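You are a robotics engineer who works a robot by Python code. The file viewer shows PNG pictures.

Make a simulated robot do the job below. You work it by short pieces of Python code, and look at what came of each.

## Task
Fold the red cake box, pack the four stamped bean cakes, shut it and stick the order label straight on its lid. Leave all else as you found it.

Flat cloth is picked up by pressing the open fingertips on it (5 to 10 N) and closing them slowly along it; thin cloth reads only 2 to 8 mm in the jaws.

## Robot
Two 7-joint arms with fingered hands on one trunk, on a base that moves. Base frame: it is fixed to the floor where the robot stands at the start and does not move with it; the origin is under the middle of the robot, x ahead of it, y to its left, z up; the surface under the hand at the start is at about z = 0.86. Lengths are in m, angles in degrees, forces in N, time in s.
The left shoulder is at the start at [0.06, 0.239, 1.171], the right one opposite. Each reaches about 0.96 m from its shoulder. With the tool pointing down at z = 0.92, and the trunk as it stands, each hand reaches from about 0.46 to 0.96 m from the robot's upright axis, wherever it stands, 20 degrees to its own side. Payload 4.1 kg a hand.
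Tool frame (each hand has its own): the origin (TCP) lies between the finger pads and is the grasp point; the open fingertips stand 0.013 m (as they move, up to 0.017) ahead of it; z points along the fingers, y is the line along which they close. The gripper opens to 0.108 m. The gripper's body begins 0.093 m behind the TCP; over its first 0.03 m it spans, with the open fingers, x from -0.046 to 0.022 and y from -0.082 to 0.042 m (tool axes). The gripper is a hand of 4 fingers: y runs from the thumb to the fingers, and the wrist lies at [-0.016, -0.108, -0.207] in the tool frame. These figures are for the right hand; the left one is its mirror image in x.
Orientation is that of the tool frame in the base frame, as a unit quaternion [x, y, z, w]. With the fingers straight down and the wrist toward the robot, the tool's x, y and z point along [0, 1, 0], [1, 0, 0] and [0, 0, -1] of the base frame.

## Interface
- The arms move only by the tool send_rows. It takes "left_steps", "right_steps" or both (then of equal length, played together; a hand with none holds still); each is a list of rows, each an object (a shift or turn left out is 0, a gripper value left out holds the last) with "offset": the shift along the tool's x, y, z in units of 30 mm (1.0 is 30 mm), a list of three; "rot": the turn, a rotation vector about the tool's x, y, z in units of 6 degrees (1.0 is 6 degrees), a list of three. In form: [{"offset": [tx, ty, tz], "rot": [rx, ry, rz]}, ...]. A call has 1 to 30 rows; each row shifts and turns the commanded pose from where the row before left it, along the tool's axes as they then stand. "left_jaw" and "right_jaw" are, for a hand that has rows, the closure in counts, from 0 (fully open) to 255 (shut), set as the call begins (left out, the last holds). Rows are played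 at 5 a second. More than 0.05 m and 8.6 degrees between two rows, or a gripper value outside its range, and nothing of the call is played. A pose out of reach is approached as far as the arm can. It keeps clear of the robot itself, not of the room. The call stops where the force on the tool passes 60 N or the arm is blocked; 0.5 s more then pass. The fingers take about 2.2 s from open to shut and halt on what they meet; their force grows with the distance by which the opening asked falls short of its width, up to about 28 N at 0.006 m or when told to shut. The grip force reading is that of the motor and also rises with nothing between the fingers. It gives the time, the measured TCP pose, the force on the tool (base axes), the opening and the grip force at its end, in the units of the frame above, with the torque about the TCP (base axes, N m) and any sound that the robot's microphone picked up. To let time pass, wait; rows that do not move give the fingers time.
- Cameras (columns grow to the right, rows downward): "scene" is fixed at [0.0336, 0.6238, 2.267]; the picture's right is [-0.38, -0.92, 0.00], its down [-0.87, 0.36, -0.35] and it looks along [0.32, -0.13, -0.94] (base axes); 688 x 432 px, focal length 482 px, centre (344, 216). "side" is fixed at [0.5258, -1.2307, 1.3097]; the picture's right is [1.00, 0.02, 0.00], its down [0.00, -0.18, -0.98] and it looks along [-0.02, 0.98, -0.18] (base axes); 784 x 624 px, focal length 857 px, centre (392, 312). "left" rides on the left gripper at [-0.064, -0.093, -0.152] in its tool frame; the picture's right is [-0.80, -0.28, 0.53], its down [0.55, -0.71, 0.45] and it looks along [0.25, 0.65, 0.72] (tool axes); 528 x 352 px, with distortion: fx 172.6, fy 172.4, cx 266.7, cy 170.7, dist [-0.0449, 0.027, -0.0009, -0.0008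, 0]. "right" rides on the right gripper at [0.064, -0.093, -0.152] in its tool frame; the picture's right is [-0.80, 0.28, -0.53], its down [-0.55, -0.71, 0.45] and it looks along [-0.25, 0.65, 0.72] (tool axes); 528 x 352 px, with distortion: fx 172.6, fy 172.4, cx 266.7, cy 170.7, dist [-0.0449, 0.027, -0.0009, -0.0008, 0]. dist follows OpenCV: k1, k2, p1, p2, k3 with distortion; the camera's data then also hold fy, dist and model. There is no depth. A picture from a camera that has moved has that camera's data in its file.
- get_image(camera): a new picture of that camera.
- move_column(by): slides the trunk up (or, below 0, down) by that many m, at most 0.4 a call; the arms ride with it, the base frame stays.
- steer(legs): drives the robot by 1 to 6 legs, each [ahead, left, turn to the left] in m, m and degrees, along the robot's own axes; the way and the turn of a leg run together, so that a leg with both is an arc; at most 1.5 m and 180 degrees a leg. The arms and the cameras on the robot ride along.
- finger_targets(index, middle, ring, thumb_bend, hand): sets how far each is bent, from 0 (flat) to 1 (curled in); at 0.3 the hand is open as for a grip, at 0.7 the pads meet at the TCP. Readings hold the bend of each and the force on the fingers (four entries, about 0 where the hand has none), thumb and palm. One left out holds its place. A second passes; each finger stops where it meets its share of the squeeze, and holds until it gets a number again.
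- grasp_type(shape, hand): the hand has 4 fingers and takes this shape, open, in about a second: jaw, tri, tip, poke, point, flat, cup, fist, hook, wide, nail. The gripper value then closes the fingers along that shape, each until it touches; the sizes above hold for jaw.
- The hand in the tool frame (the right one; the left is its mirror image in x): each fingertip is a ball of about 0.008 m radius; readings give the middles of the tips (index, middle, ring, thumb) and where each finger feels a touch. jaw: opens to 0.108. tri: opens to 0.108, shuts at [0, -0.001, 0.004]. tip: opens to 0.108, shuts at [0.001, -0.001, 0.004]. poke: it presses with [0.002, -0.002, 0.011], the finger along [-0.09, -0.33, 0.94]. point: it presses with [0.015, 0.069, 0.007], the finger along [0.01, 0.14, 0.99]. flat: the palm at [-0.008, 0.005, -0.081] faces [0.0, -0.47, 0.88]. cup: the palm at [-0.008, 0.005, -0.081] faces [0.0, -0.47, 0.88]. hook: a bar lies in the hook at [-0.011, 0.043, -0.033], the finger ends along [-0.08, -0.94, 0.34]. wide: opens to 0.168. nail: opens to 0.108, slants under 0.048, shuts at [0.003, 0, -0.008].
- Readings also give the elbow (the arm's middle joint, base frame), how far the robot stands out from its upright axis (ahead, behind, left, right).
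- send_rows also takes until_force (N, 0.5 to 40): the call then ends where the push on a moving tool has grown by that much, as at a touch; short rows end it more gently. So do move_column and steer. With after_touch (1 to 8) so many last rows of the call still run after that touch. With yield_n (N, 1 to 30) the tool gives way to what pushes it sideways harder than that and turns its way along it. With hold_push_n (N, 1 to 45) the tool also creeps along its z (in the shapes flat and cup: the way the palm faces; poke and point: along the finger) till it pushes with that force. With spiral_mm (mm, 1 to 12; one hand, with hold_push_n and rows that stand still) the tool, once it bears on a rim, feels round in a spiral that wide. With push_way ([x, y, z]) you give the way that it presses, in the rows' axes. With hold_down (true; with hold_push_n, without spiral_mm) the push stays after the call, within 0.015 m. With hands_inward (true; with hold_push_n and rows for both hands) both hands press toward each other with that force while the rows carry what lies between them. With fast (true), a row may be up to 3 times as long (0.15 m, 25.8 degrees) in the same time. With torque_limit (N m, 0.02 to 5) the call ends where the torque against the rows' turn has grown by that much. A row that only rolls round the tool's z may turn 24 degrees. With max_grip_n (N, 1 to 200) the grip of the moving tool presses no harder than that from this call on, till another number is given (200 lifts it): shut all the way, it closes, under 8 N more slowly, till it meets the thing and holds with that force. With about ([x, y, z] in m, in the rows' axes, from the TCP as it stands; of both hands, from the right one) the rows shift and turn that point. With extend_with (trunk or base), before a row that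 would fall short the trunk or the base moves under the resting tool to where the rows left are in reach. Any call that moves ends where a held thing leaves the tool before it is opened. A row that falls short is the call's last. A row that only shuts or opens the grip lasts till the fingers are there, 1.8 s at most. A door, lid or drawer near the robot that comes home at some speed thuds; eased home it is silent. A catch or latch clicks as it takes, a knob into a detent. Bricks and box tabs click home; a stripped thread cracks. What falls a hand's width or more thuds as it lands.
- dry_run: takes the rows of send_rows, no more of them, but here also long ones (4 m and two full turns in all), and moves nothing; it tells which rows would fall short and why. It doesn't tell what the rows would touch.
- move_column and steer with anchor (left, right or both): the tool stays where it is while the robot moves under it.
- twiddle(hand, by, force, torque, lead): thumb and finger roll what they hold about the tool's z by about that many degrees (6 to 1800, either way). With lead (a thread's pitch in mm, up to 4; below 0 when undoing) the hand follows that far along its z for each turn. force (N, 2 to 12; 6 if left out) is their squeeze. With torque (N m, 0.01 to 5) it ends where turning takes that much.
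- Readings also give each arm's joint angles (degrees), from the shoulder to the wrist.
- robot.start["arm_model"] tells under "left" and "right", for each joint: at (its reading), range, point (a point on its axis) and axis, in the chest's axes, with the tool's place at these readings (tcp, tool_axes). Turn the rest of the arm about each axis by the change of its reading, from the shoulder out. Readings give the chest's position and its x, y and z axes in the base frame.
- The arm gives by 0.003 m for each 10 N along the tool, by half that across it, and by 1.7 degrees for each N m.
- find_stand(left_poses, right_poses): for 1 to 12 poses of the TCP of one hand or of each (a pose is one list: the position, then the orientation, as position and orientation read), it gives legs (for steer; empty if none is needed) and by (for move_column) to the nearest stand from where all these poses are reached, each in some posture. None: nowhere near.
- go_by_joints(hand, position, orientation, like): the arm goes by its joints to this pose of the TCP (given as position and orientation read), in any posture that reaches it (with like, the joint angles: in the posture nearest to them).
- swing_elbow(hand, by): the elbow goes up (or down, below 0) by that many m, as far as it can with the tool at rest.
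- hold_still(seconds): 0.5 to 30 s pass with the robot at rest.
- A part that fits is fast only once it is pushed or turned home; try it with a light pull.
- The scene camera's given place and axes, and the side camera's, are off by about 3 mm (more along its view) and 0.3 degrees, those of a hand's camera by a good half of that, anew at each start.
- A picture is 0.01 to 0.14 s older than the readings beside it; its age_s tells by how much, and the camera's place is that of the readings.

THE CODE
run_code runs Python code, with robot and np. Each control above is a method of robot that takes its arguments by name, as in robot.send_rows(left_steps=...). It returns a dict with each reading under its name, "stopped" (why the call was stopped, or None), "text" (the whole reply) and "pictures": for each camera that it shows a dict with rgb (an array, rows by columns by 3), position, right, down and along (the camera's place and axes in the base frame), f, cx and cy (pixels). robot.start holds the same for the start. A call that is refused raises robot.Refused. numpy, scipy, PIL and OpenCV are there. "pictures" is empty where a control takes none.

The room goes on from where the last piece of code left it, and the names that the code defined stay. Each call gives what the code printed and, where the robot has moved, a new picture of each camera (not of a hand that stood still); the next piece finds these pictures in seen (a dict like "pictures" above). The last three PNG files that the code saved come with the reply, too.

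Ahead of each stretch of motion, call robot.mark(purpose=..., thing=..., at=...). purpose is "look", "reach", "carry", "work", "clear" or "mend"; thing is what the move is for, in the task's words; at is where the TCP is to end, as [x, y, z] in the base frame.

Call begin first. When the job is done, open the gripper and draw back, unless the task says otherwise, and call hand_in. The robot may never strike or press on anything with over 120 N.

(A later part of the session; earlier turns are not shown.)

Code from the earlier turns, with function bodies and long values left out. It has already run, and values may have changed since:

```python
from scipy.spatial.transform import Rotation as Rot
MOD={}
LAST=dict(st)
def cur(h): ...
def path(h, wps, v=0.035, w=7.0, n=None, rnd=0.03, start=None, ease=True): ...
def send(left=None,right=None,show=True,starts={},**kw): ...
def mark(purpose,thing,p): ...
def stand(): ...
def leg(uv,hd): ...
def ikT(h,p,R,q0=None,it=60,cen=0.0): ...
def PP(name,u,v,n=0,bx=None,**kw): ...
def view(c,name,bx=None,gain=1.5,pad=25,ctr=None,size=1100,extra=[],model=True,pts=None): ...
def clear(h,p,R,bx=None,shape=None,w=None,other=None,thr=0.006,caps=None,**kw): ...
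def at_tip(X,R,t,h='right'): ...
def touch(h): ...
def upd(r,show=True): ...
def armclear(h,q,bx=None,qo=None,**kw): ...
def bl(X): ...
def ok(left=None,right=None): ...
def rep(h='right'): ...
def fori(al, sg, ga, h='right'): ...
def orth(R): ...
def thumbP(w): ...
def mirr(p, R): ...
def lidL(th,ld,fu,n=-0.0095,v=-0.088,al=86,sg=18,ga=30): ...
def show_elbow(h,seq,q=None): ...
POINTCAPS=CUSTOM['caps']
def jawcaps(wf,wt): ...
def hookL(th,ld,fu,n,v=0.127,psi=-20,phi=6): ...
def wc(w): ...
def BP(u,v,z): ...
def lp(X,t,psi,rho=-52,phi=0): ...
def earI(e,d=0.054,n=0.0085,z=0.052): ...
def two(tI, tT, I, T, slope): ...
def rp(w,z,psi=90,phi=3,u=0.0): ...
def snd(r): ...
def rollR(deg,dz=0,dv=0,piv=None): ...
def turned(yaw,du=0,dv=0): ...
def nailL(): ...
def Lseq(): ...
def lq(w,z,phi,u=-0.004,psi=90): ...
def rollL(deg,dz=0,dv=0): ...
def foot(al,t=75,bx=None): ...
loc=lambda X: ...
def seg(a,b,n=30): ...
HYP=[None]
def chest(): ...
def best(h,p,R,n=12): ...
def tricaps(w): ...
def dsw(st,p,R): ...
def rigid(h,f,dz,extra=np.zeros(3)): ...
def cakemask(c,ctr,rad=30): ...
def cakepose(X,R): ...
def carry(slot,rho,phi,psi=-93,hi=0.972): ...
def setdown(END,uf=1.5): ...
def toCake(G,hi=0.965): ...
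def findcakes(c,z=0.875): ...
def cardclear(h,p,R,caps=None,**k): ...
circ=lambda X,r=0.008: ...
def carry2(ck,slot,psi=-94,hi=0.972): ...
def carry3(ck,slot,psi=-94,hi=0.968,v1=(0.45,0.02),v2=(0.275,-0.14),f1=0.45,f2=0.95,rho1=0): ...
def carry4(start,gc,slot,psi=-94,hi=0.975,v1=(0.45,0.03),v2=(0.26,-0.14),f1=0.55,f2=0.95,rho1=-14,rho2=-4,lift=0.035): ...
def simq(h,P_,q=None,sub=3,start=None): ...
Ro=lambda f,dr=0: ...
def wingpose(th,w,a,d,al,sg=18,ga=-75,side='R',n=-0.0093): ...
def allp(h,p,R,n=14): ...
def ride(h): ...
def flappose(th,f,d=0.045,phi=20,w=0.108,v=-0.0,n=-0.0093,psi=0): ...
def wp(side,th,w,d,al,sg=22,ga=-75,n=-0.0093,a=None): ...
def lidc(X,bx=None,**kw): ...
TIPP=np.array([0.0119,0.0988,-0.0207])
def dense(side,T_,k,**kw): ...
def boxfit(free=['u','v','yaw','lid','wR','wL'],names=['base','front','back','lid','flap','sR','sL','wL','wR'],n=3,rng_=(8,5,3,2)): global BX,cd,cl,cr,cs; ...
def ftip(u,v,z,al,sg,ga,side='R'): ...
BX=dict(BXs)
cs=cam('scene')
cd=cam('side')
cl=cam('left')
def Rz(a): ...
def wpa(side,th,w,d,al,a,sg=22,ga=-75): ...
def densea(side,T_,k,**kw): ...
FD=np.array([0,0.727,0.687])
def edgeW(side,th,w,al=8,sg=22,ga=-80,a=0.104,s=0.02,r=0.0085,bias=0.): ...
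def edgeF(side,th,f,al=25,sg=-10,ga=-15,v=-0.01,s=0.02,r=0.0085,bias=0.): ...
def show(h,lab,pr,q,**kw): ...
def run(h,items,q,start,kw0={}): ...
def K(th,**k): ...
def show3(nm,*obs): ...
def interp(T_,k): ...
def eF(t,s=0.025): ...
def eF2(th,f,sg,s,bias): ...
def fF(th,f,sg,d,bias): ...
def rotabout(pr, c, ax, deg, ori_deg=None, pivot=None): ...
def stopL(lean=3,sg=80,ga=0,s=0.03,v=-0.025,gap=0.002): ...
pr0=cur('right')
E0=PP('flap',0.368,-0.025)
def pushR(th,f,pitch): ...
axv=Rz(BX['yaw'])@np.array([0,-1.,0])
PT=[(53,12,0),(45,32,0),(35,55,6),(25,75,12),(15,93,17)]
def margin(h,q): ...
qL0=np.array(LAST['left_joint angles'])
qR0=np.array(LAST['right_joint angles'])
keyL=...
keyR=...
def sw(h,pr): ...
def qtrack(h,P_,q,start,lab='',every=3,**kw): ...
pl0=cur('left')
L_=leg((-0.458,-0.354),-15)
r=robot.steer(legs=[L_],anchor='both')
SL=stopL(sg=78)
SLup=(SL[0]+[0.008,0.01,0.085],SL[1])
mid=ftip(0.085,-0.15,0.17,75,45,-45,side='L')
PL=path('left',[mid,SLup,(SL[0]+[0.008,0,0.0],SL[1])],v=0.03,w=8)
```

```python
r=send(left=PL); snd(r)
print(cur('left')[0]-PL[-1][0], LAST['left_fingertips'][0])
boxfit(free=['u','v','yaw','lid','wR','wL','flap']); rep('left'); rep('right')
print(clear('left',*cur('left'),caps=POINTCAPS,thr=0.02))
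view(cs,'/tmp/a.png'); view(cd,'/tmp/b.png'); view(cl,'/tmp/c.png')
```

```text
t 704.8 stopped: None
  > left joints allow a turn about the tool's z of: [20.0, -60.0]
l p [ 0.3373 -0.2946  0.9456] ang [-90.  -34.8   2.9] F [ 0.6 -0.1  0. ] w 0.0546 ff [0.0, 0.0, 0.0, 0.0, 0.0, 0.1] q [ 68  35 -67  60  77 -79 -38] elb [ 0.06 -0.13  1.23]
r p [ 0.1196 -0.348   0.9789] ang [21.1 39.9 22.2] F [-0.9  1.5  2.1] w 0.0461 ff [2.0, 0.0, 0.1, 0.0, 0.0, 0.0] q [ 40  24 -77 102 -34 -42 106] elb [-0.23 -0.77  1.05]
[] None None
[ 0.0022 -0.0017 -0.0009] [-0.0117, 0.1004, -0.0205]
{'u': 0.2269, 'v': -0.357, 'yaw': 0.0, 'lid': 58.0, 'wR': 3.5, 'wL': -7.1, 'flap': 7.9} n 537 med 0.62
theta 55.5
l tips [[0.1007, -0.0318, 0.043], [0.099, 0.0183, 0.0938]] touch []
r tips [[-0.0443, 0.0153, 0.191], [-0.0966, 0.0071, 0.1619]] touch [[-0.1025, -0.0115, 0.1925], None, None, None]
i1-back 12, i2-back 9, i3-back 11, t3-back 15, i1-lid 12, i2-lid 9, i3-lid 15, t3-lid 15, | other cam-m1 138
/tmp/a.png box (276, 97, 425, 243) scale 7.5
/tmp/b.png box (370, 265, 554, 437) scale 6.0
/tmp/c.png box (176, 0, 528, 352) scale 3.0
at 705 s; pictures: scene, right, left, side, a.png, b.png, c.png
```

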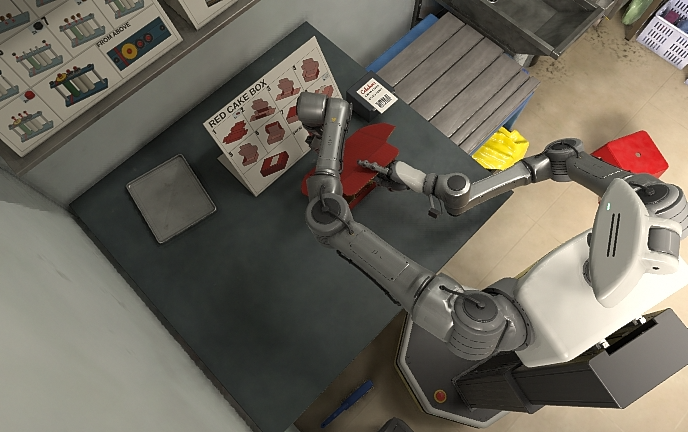

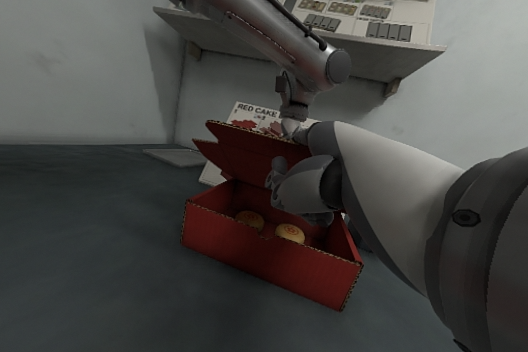

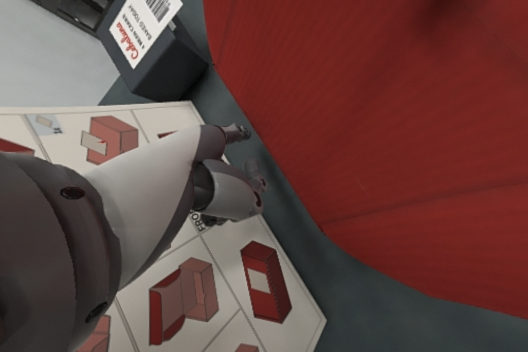

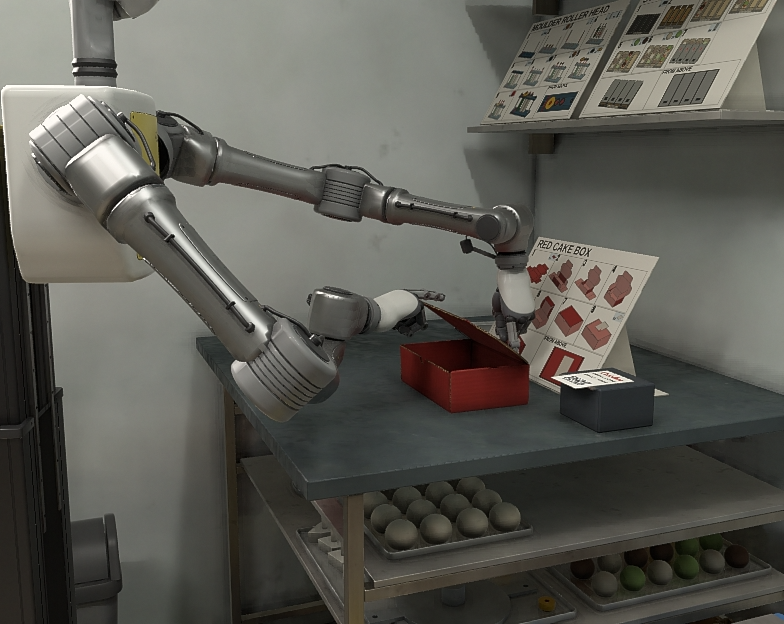

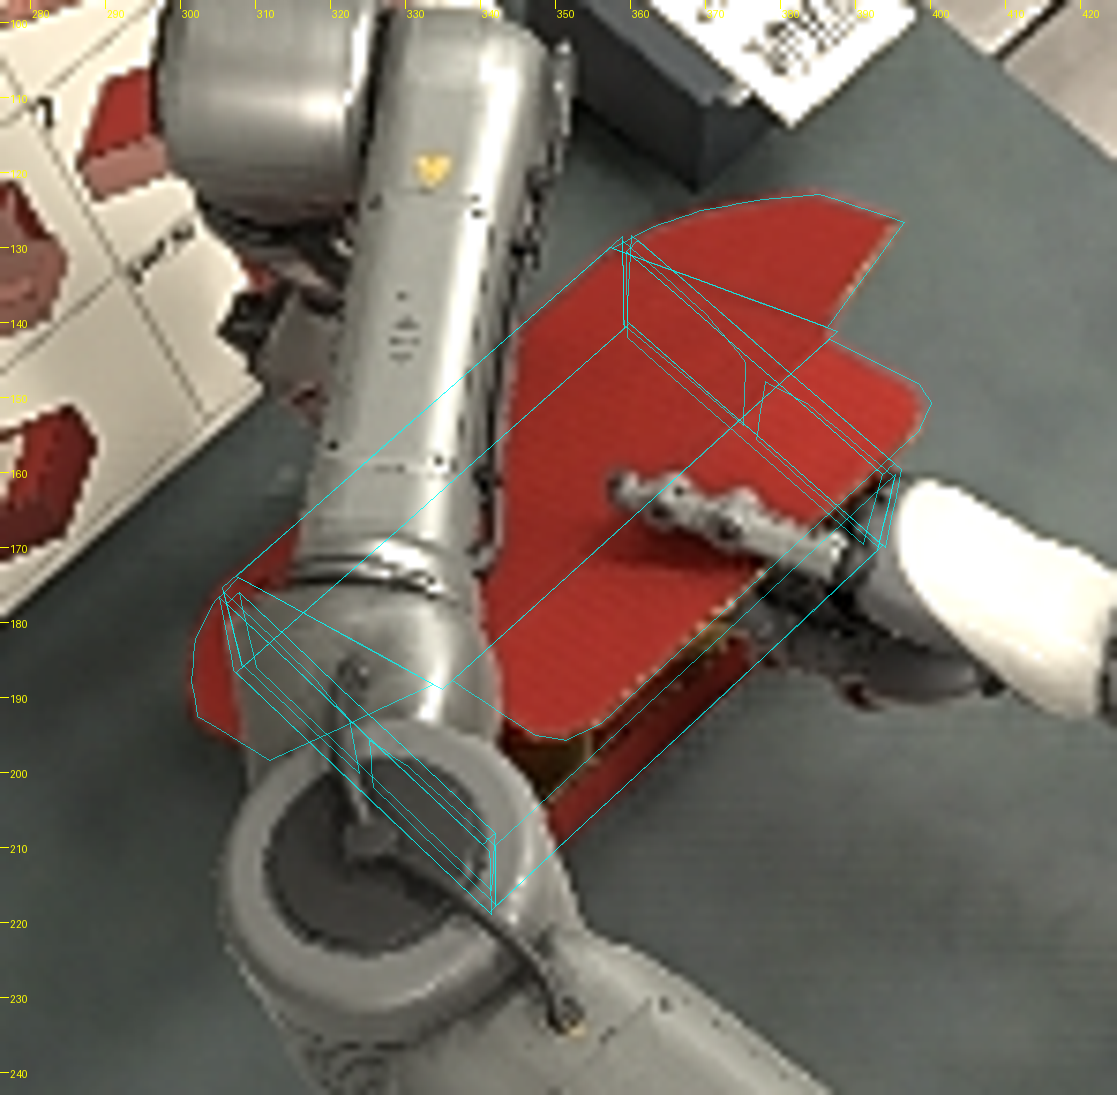

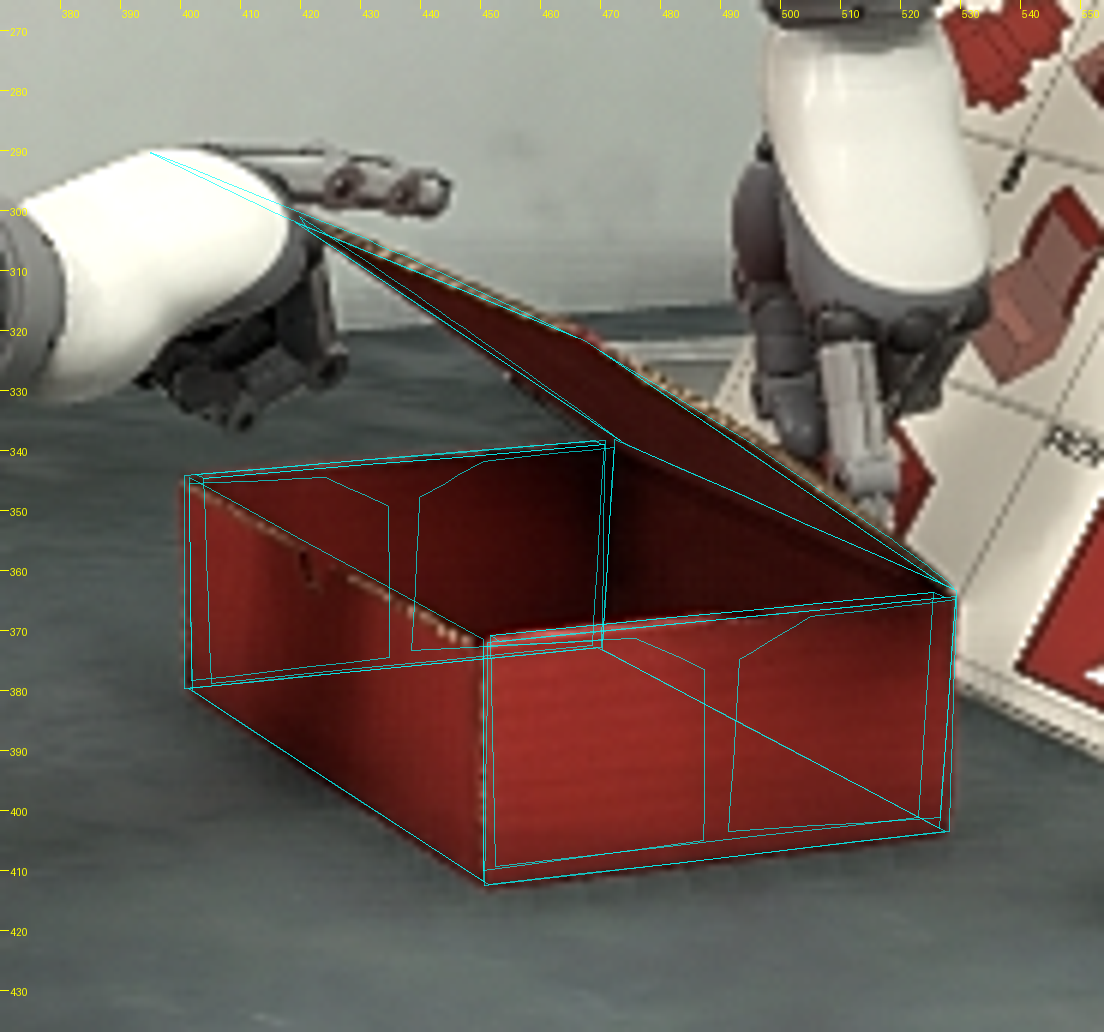

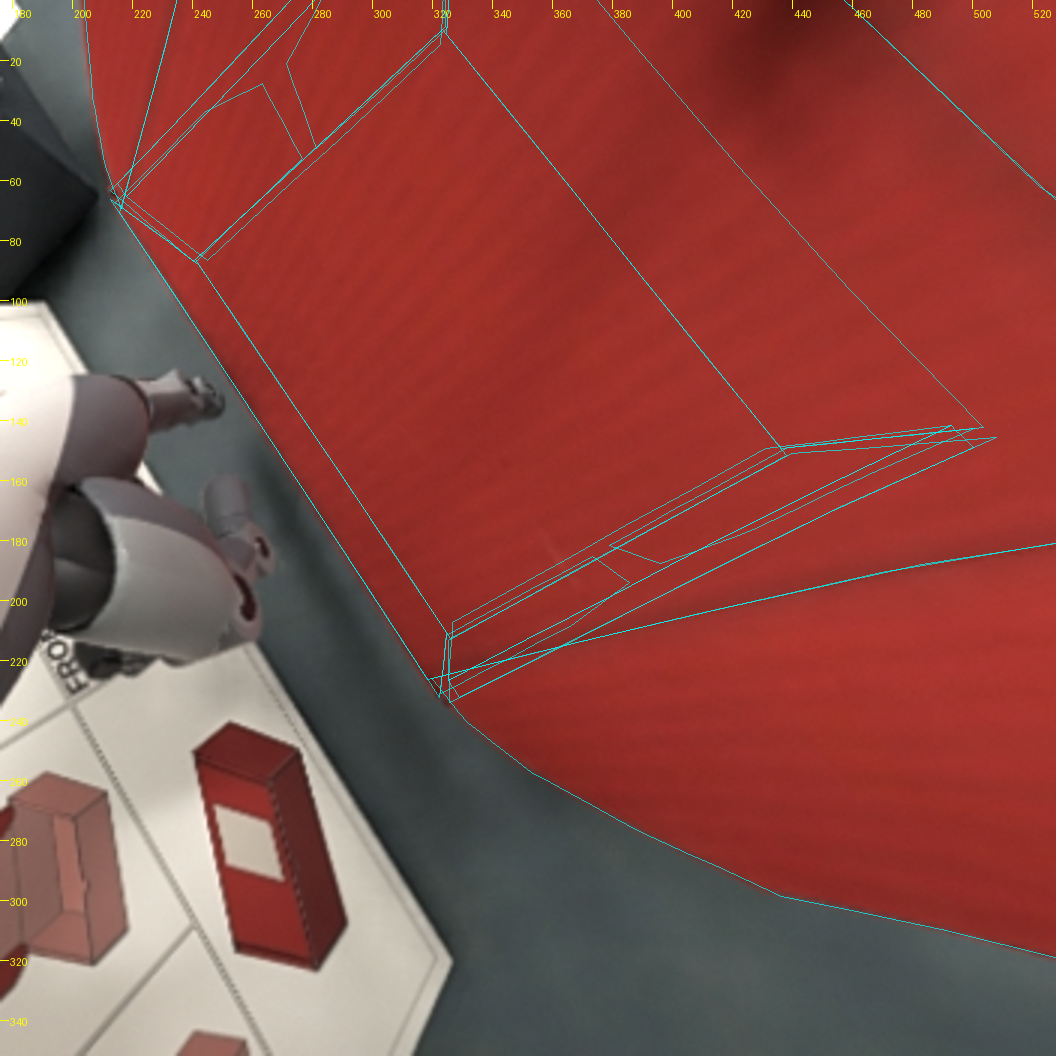

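```python
pr0=cur('right'); pl0=cur('left'); axv=Rz(BX['yaw'])@np.array([0,-1.,0]); fw=Rz(BX['yaw'])@np.array([1.,0,0])
TH1=BX['lid']+BX['back']-90; F1=BX['flap']; E0=PP('flap',0.368,-0.025); BXp=dict(BX)
def pushR(th,f,pitch,b=0.):
    E=PP('flap',0.368,-0.025,bx=BXp,**K(th,flap=f)); Q=Rot.from_rotvec(axv*np.radians(pitch)).as_matrix()
    return (E+Q@(pr0[0]-E0)+fw*b,Q@pr0[1])
PT=[(TH1,F1,0,0),(TH1-1,26,0,0.004),(48,48,7,0.006)]
PR=[pr0,pr0]+[pushR(*t) for t in interp(PT,4)]
PL=[(pl0[0]-fw*x,pl0[1]) for x in (0.005,0.009,0.010,0.011,0.012)]
o=simq('right',PR)
for x,y in zip(PR,o): print(x[0],armclear('right',y[0]))
print(ok(left=PL,right=PR))
mark('work','red cake box: fold the front flap over',PR[-1][0])
r=send(left=PL,right=PR); snd(r)
BX.update(flap=44,lid=52)
boxfit(free=['u','v','yaw','lid','wR','wL','flap']); rep('left'); rep('right')
view(cs,'/tmp/a.png'); view(cd,'/tmp/b.png')
```

```text
[ 0.1196 -0.348   0.9789] arm: table 82 box 140(flap) other 268 wall 775
[ 0.1196 -0.348   0.9789] arm: table 82 box 140(flap) other 268 wall 775
[ 0.1189 -0.348   0.9748] arm: table 77 box 141(flap) other 270 wall 775
[ 0.1185 -0.348   0.9706] arm: table 73 box 141(flap) other 272 wall 775
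[ 0.1185 -0.348   0.9663] arm: table 69 box 141(flap) other 274 wall 775
[ 0.1189 -0.348   0.9618] arm: table 64 box 141(flap) other 276 wall 775
[ 0.1235 -0.348   0.9606] arm: table 57 box 139(flap) other 277 wall 775
[ 0.1285 -0.348   0.9594] arm: table 50 box 137(flap) other 278 wall 775
[ 0.1339 -0.348   0.9582] arm: table 42 box 134(flap) other 279 wall 774
[ 0.1397 -0.348   0.957 ] arm: table 35 box 132(flap) other 280 wall 774
True
t 707.6 stopped: None
  > left joints allow a turn about the tool's z of: [20.0, -70.0]
  > right joints allow a turn about the tool's z of: [70.0, -170.0]
l p [ 0.3264 -0.2941  0.9465] ang [-88.7 -34.8   3.3] F [ 8.   0.3 -0.1] w 0.0538 ff [7.4, 0.0, 0.1, 0.1, 0.1, 0.0] q [ 67  37 -67  65  76 -79 -34] elb [ 0.06 -0.11  1.23]
r p [ 0.1388 -0.3482  0.9592] ang [23.3 47.7 19. ] F [-6.3  0.3  3.9] w 0.0524 ff [13.3, 10.5, 0.1, 0.1, 0.0, 0.0] q [ 34  20 -71  91 -54 -33 115] elb [-0.25 -0.74  1.01]
[] None None
{'u': 0.2293, 'v': -0.3565, 'yaw': 0.2, 'lid': 51.6, 'wR': 8.6, 'wL': -1.2, 'flap': 41.0} n 551 med 0.56
theta 49.1
l tips [[0.0881, -0.0315, 0.0448], [0.0867, 0.0177, 0.0947]] touch [[0.0805, -0.03, 0.0711], None, None, None]
r tips [[-0.0341, 0.0068, 0.1861], [-0.0862, 0.0069, 0.1432]] touch [[-0.1005, -0.0158, 0.1737], [-0.1004, -0.037, 0.1711], None, None]
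/tmp/a.png box (275, 97, 423, 243) scale 7.5
/tmp/b.png box (372, 270, 555, 437) scale 6.0
at 708 s; pictures: scene, right, left, side, a.png, b.png
```

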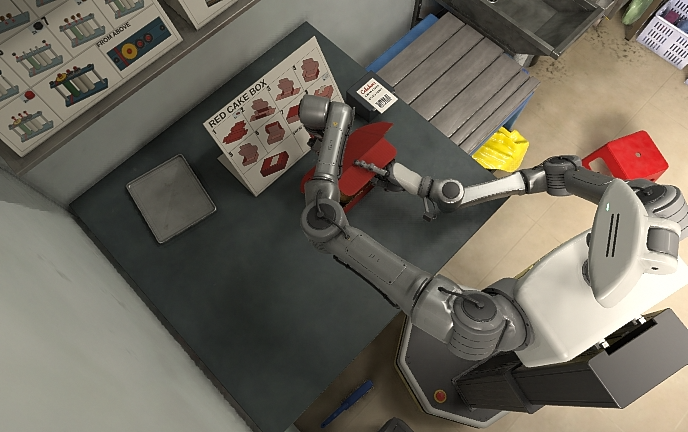

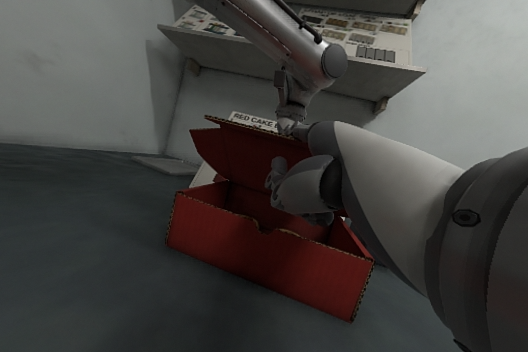

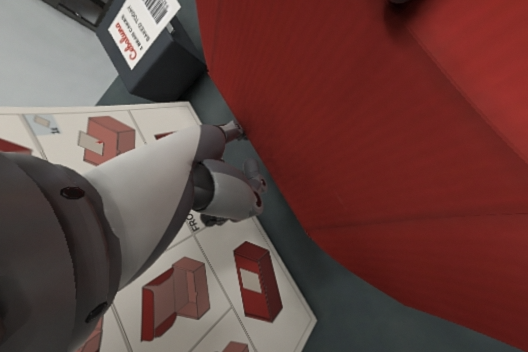

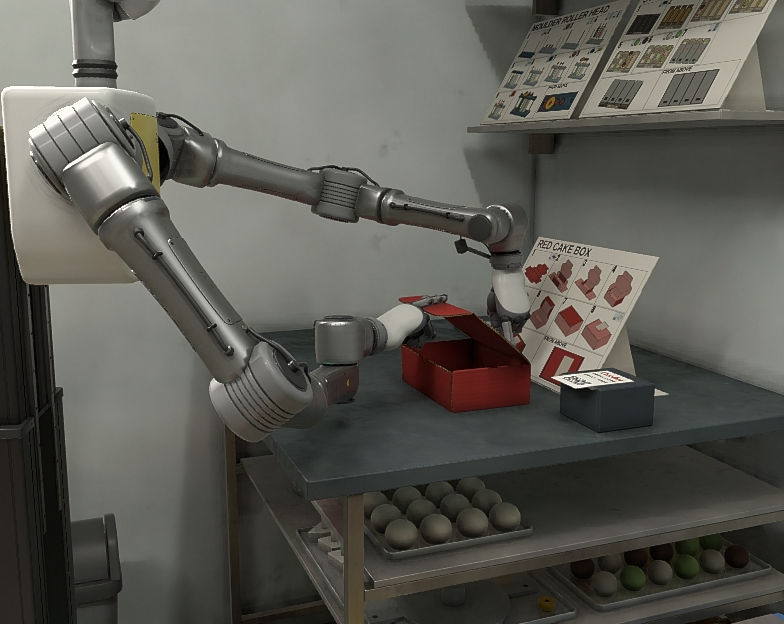

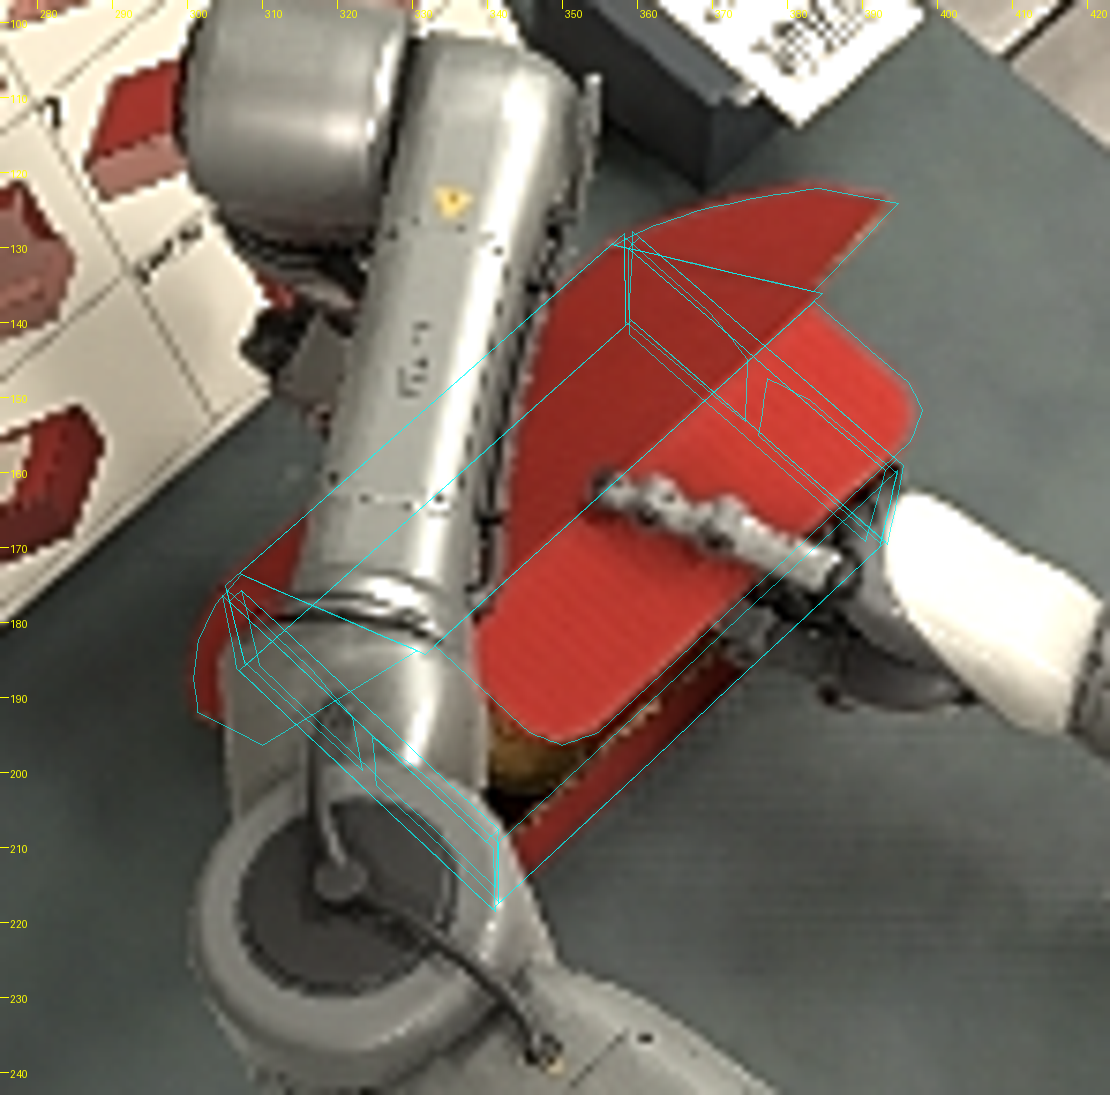

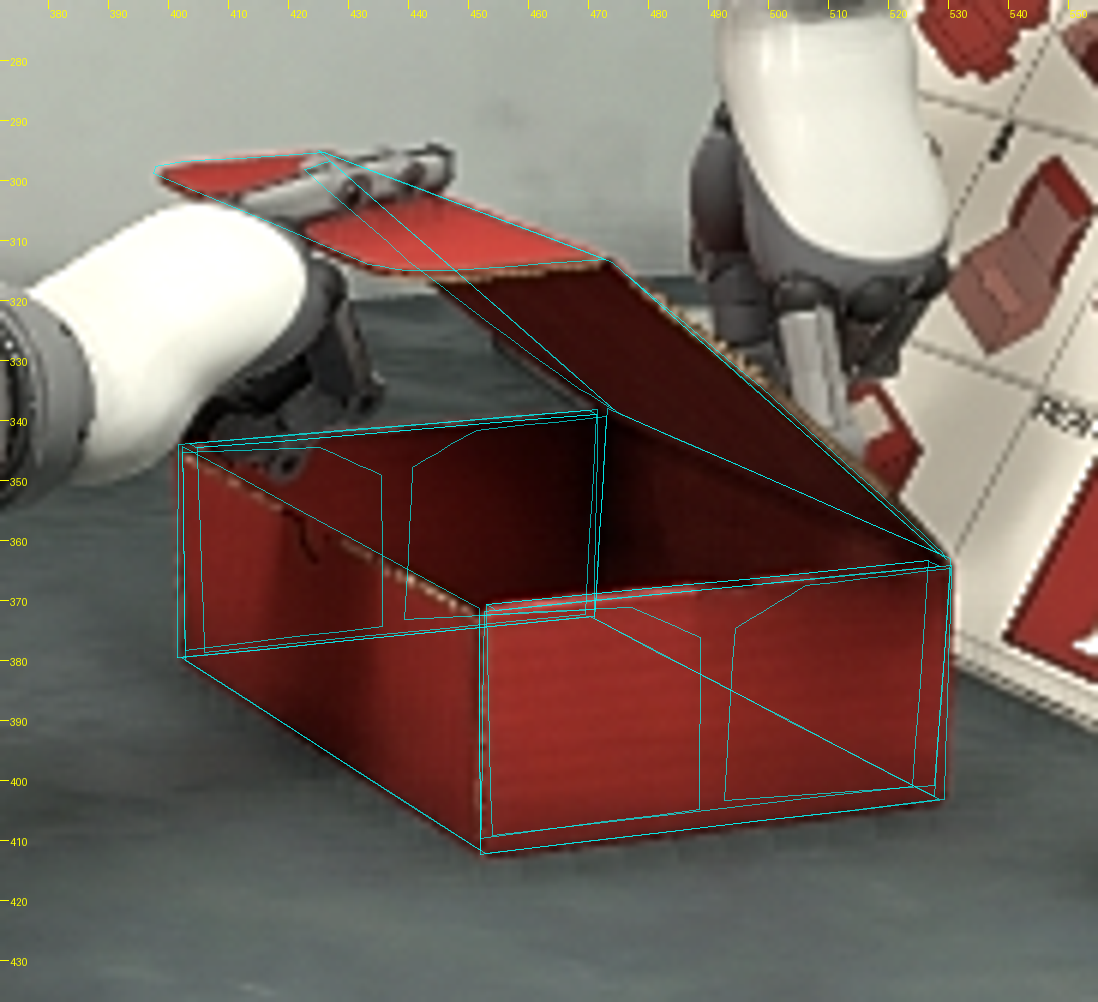

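```python
pr0=cur('right'); axv=Rz(BX['yaw'])@np.array([0,-1.,0]); fw=Rz(BX['yaw'])@np.array([1.,0,0])
TH1=BX['lid']+BX['back']-90; F1=BX['flap']; E0=PP('flap',0.368,-0.025); BXp=dict(BX)
PT=[(TH1,F1,0,0),(36,61,3,0),(23,80,7,0),(11,96,10,0.001)]
TT=interp(PT,4); PR=[pushR(*t) for t in TT]
o=simq('right',PR)
for t,x,y in list(zip(TT,PR,o))[1::2]: print(t[:2],x[0],y[0].round(0),armclear('right',y[0],**K(t[0],flap=t[1])),clear('right',*x,caps=POINTCAPS,thr=0.0,**K(t[0],flap=t[1])),'//',clear('left',*cur('left'),caps=POINTCAPS,thr=0.01,other=x,**K(t[0],flap=t[1])))
print(ok(right=PR))
```

```text
[42.5304 51.0138] [ 0.1527 -0.3481  0.9676] [ 35.  19. -70.  88. -56. -31. 117.] arm: table 38 box 139(flap) other 267 wall 772 i1-flap -3, i2-flap -1, m1-flap -3, palm-flap -4, | other i3-cam 58 // i1-back 5, i2-back -2, i3-back 0, t3-back 6, i1-lid 4, i2-lid -2, i3-lid 7, t3-lid 6, | other palm-r2 117
[36. 61.] [ 0.1681 -0.3481  0.9746] [ 36.  18. -68.  86. -59. -29. 119.] arm: table 41 box 130(sR) other 256 wall 771 i3-lid -0, i1-flap -3, i2-flap -2, i3-flap -1, m1-flap -3, palm-flap -4, | other i3-cam 46 // i1-back 5, i2-back -2, i3-back 0, t3-back 6, i1-lid 3, i2-lid -2, i3-lid 7, t3-lid 5, | other palm-r2 101
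[29.5 70.5] [ 0.1854 -0.348   0.9807] [ 37.  17. -66.  82. -64. -27. 123.] arm: table 41 box 110(sR) other 245 wall 771 i3-lid -1, i1-flap -3, i2-flap -2, i3-flap -2, m1-flap -3, palm-flap -4, | other i3-cam 34 // i1-back 5, i2-back -2, i3-back 0, t3-back 6, i1-lid 2, i2-lid -2, i3-lid 7, t2-lid 9, t3-lid 4, | other palm-r2 84
[23. 80.] [ 0.2039 -0.348   0.9853] [ 38.  15. -64.  78. -71. -24. 130.] arm: table 42 box 88(sR) other 232 wall 770 i3-lid -2, i1-flap -3, i2-flap -3, i3-flap -3, m1-flap -3, palm-flap -4, | other i3-cam 26 // i1-back 5, i2-back -2, i3-back 0, t3-back 6, i1-lid 1, i2-lid -2, i3-lid 7, t2-lid 7, t3-lid 4, | other palm-r2 66
[17. 88.] [ 0.2215 -0.3479  0.9889] [ 40.  14. -63.  74. -78. -23. 137.] arm: table 45 box 68(sR) other 220 wall 769 i3-lid -3, i1-flap -4, i2-flap -4, i3-flap -3, m1-flap -3, palm-flap -4, | other i3-cam 24 // i1-back 5, i2-back -2, i3-back 0, t3-back 6, i1-lid -0, i2-lid -2, i3-lid 7, palm-lid 8, t2-lid 5, t3-lid 3, | other palm-r2 49
[11. 96.] [ 0.2396 -0.3478  0.991 ] [ 43.  14. -63.  69. -84. -23. 145.] arm: table 48 box 50(sR) other 209 wall 767 i3-lid -4, i1-flap -4, i2-flap -4, i3-flap -4, m1-flap -3, palm-flap -4, r1-flap -0, | other i3-palm 16 // i1-back 5, i2-back -2, i3-back 0, t3-back 6, i1-lid -2, i2-lid -2, i3-lid 7, palm-lid 1, t1-lid 7, t2-lid 3, t3-lid 2, | other palm-r3 32
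True
at 708 s; pictures: scene, side
```

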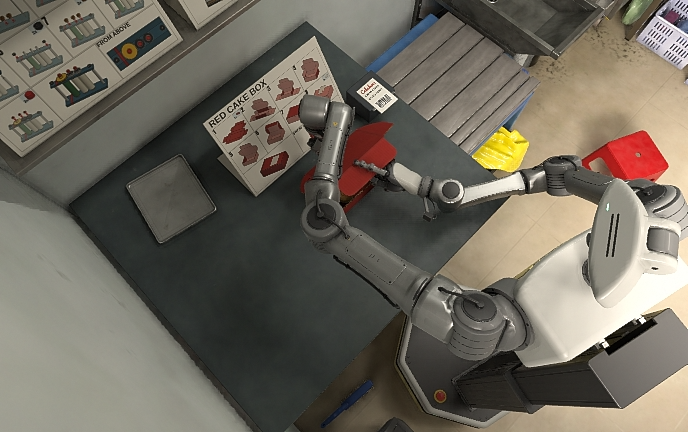

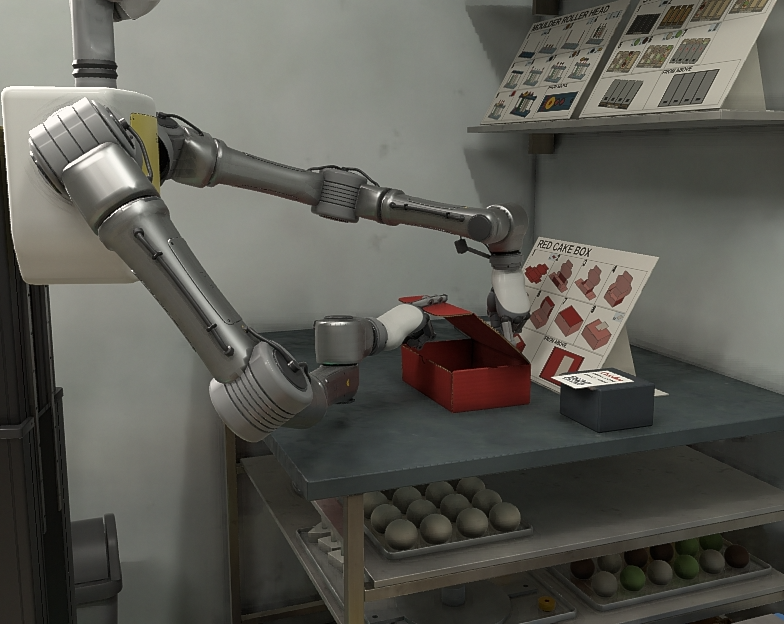

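```python
PT=[(TH1,F1,0,0),(36,62,5,0),(23,82,10,0),(11,99,14,0.001)]
TT=interp(PT,4); PR=[pushR(*t) for t in TT]
pl0=cur('left'); Ct=touch('left')[0]
PL=[rotabout(pl0,Ct,axv,-3.5*i/12) for i in range(1,13)]
print(ok(left=PL,right=PR), armclear('right',simq('right',PR)[-1][0],**K(11,flap=99)), clear('left',*PL[-1],caps=POINTCAPS,thr=0.01,other=PR[-1],**K(11,flap=99)))
r=send(left=PL,right=PR); snd(r)
BX.update(flap=96,lid=16)
boxfit(free=['u','v','yaw','lid','wR','wL','flap']); rep('left'); rep('right')
view(cs,'/tmp/a.png'); view(cd,'/tmp/b.png')
```

```text
True arm: table 44 box 42(sR) other 215 wall 766 i1-back 6, i2-back -2, i3-back -1, t3-back 6, i1-lid -1, i2-lid -2, i3-lid 7, palm-lid 5, t2-lid 4, t3-lid 2, | other palm-r3 30
t 710.7 stopped: None
  > left joints allow a turn about the tool's z of: [10.0, -60.0]
  > right joints allow a turn about the tool's z of: [50.0, -170.0]
l p [ 0.3259 -0.2931  0.945 ] ang [-89.7 -34.8  -0.2] F [ 2.9  1.4 -0.1] w 0.0509 ff [2.3, 0.0, 0.1, 0.0, 0.0, 0.0] q [ 68  34 -66  59  79 -81 -38] elb [ 0.06 -0.13  1.23]
r p [ 0.2455 -0.3472  0.9877] ang [27.3 60.6 13.5] F [-3.5  1.1  7.7] w 0.0507 ff [7.7, 0.5, 0.1, 0.0, 0.0, 0.0] q [ 44  14 -65  66 -94 -27 156] elb [-0.18 -0.71  1.05]
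[] None None
{'u': 0.2254, 'v': -0.3622, 'yaw': -1.2, 'lid': 11.4, 'wR': 14.9, 'wL': -1.8, 'flap': 102.4} n 359 med 0.39
theta 8.9
l tips [[0.0909, -0.0176, 0.043], [0.0894, 0.0268, 0.0938]] touch [[0.083, -0.015, 0.07], None, None, None]
r tips [[0.0494, 0.0239, 0.2264], [0.0133, 0.0132, 0.1715]] touch [[0.0516, 0.0245, 0.2206], [-0.0043, -0.0306, 0.1949], None, None]
/tmp/a.png box (267, 78, 422, 242) scale 6.5
/tmp/b.png box (376, 243, 557, 438) scale 5.5
at 711 s; pictures: scene, right, left, side, a.png, b.png
```

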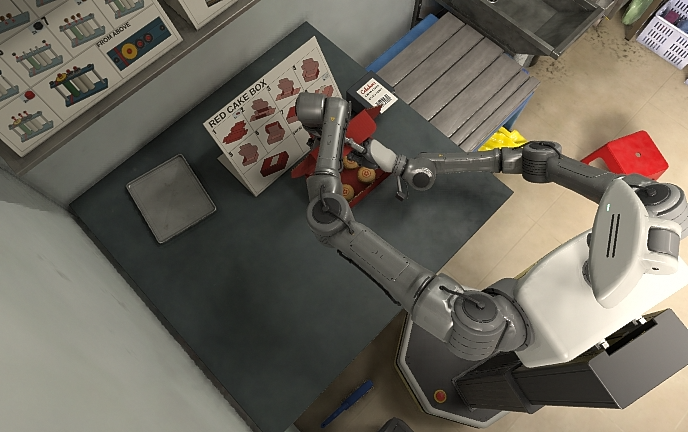

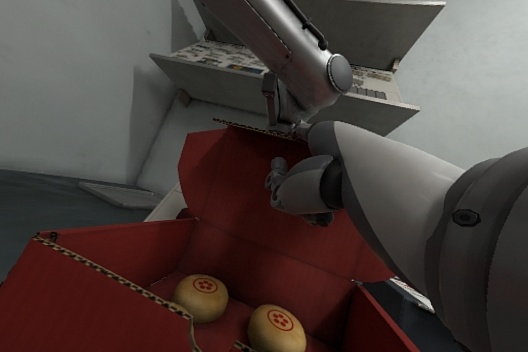

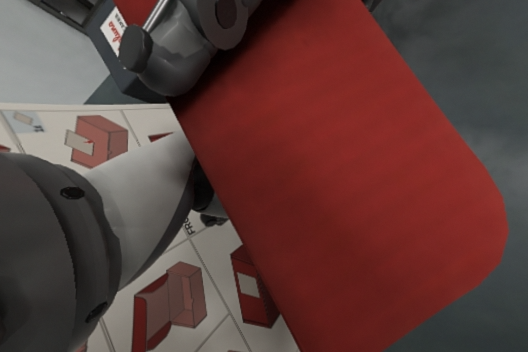

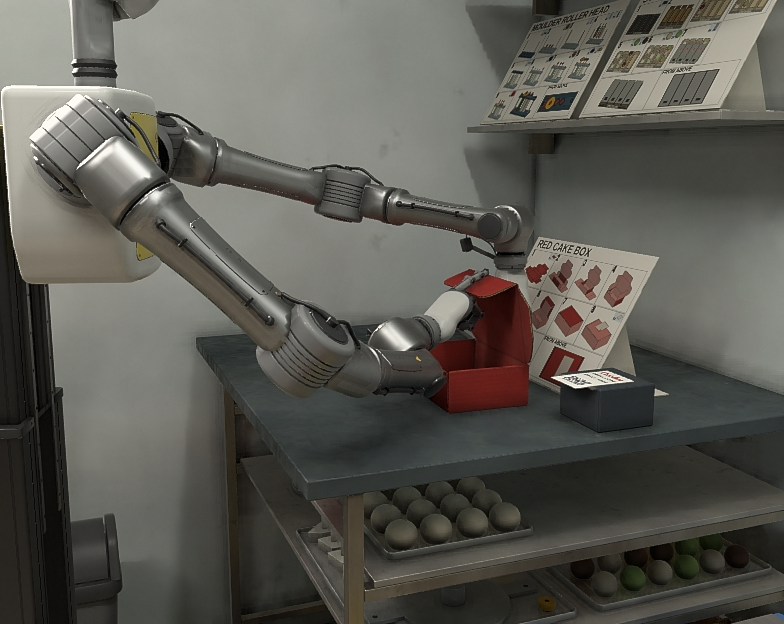

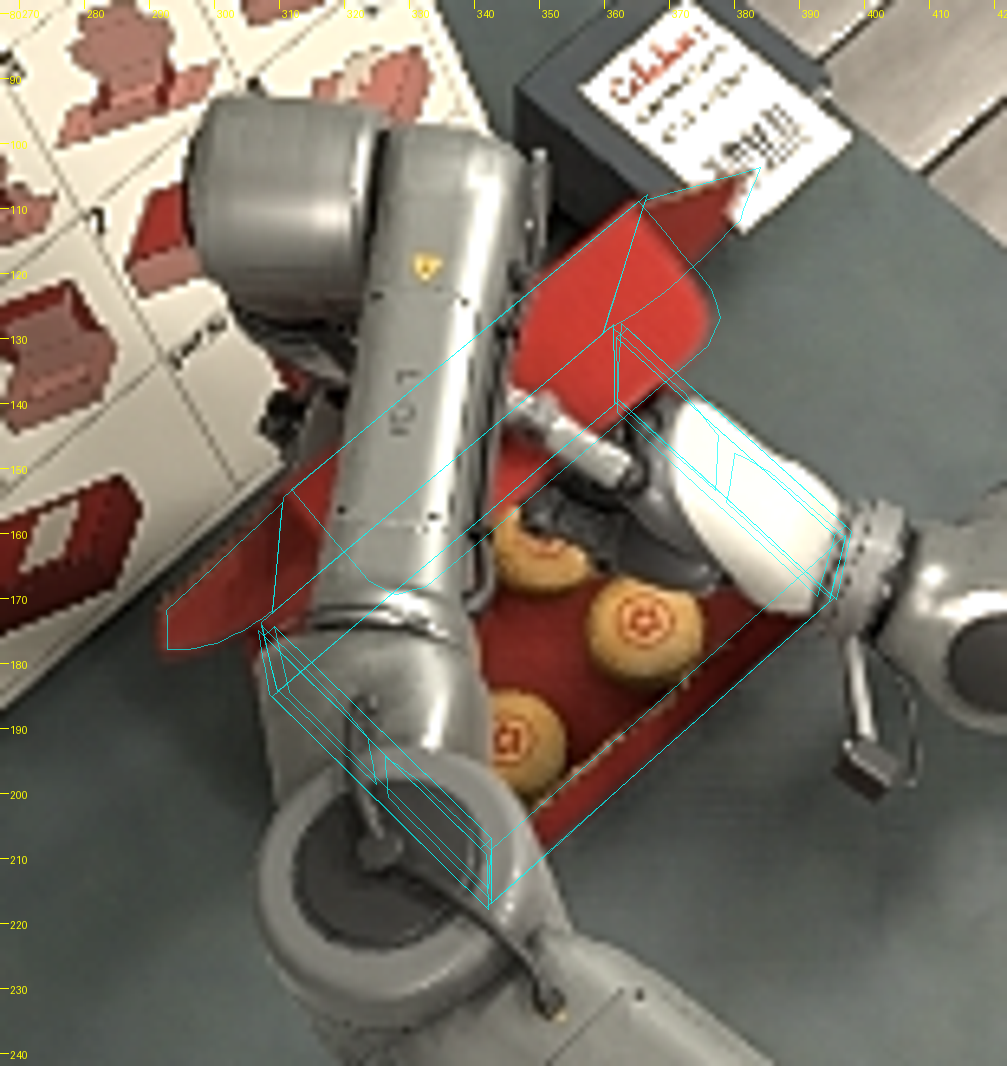

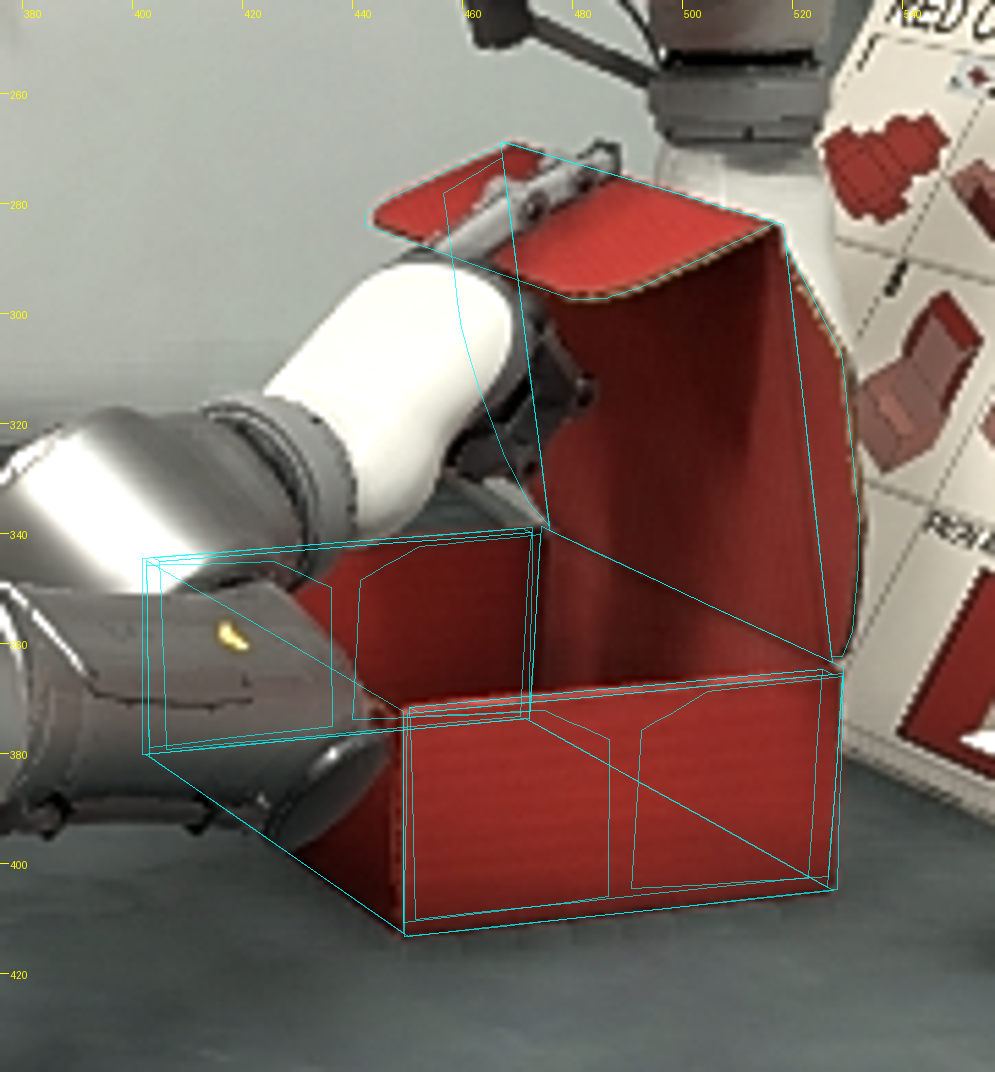

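```python
pr0=cur('right'); Ev=touch('right')[1]
def mvR(du,dz,pitch):
    Q=Rot.from_rotvec(axv*np.radians(pitch)).as_matrix(); return (Ev+fw*du+[0,0,dz]+Q@(pr0[0]-Ev),Q@pr0[1])
W=[mvR(-0.012,0.014,-7),mvR(-0.040,0.032,-17),mvR(-0.085,0.045,-24)]
PR=path('right',W,v=0.014,w=5,rnd=0.01)
o=simq('right',PR)
for x,y in list(zip(PR,o))[::2]: print(bl(x[0]+x[1]@TIPP),(x[1]@FD).round(2),y[0].round(0),clear('right',*x,caps=POINTCAPS,thr=-0.1))
print(len(PR),ok(right=PR))
mark('clear','red cake box: let go of the folded flap',PR[-1][0])
r=send(right=PR); snd(r)
BX.update(flap=72,lid=22,v=-0.357)
boxfit(free=['u','v','yaw','lid','wR','wL','flap']); rep('left'); rep('right')
view(cs,'/tmp/a.png'); view(cd,'/tmp/b.png')
```

```text
[0.0492 0.0204 0.2246] [0.89 0.38 0.26] [ 43.  14. -63.  68. -90. -24. 151.] | other i3-cam 25
[0.0367 0.0201 0.2312] [0.92 0.38 0.14] [ 40.  15. -63.  80. -58. -24. 119.] | other i3-cam 19
[0.0208 0.0197 0.2356] [0.93 0.38 0.04] [ 44.  20. -71.  90. -38. -34. 109.] | other i3-cam 19
[0.0004 0.0192 0.2386] [ 0.93  0.38 -0.03] [ 46.  23. -75.  98. -29. -41. 106.] | other i3-cam 28
[-0.0215  0.0186  0.2412] [ 0.92  0.38 -0.08] [ 47.  25. -77. 105. -23. -47. 104.] | other i3-cam 42
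10 True
t 713.7 stopped: None
  > right joints allow a turn about the tool's z of: [90.0, -330.0]
l p [ 0.3267 -0.295   0.9453] ang [-90.  -34.7  -0.3] F [0.1 0.3 0.2] w 0.0552 ff [0.0, 0.0, 0.1, 0.1, 0.1, 0.0] q [ 68  34 -66  59  79 -81 -39] elb [ 0.06 -0.13  1.23]
r p [ 0.1319 -0.3501  1.027 ] ang [19.5 37.1 23. ] F [ 0.3  0.1 -0.4] w 0.0507 ff [0.0, 0.0, 0.1, 0.0, 0.1, 0.0] q [ 46  25 -76 108 -22 -49 102] elb [-0.19 -0.78  1.08]
[] None None
{'u': 0.2233, 'v': -0.3609, 'yaw': -1.4, 'lid': 24.3, 'wR': 17.1, 'wL': -4.4, 'flap': 68.6} n 488 med 0.49
theta 21.8
l tips [[0.0915, -0.0263, 0.0447], [0.0919, 0.024, 0.0942]] touch []
r tips [[-0.023, 0.0143, 0.2407], [-0.0795, 0.0059, 0.2092]] touch []
/tmp/a.png box (270, 87, 423, 243) scale 7.0
/tmp/b.png box (375, 248, 552, 438) scale 6.0
at 714 s; pictures: scene, right, side, a.png, b.png
```

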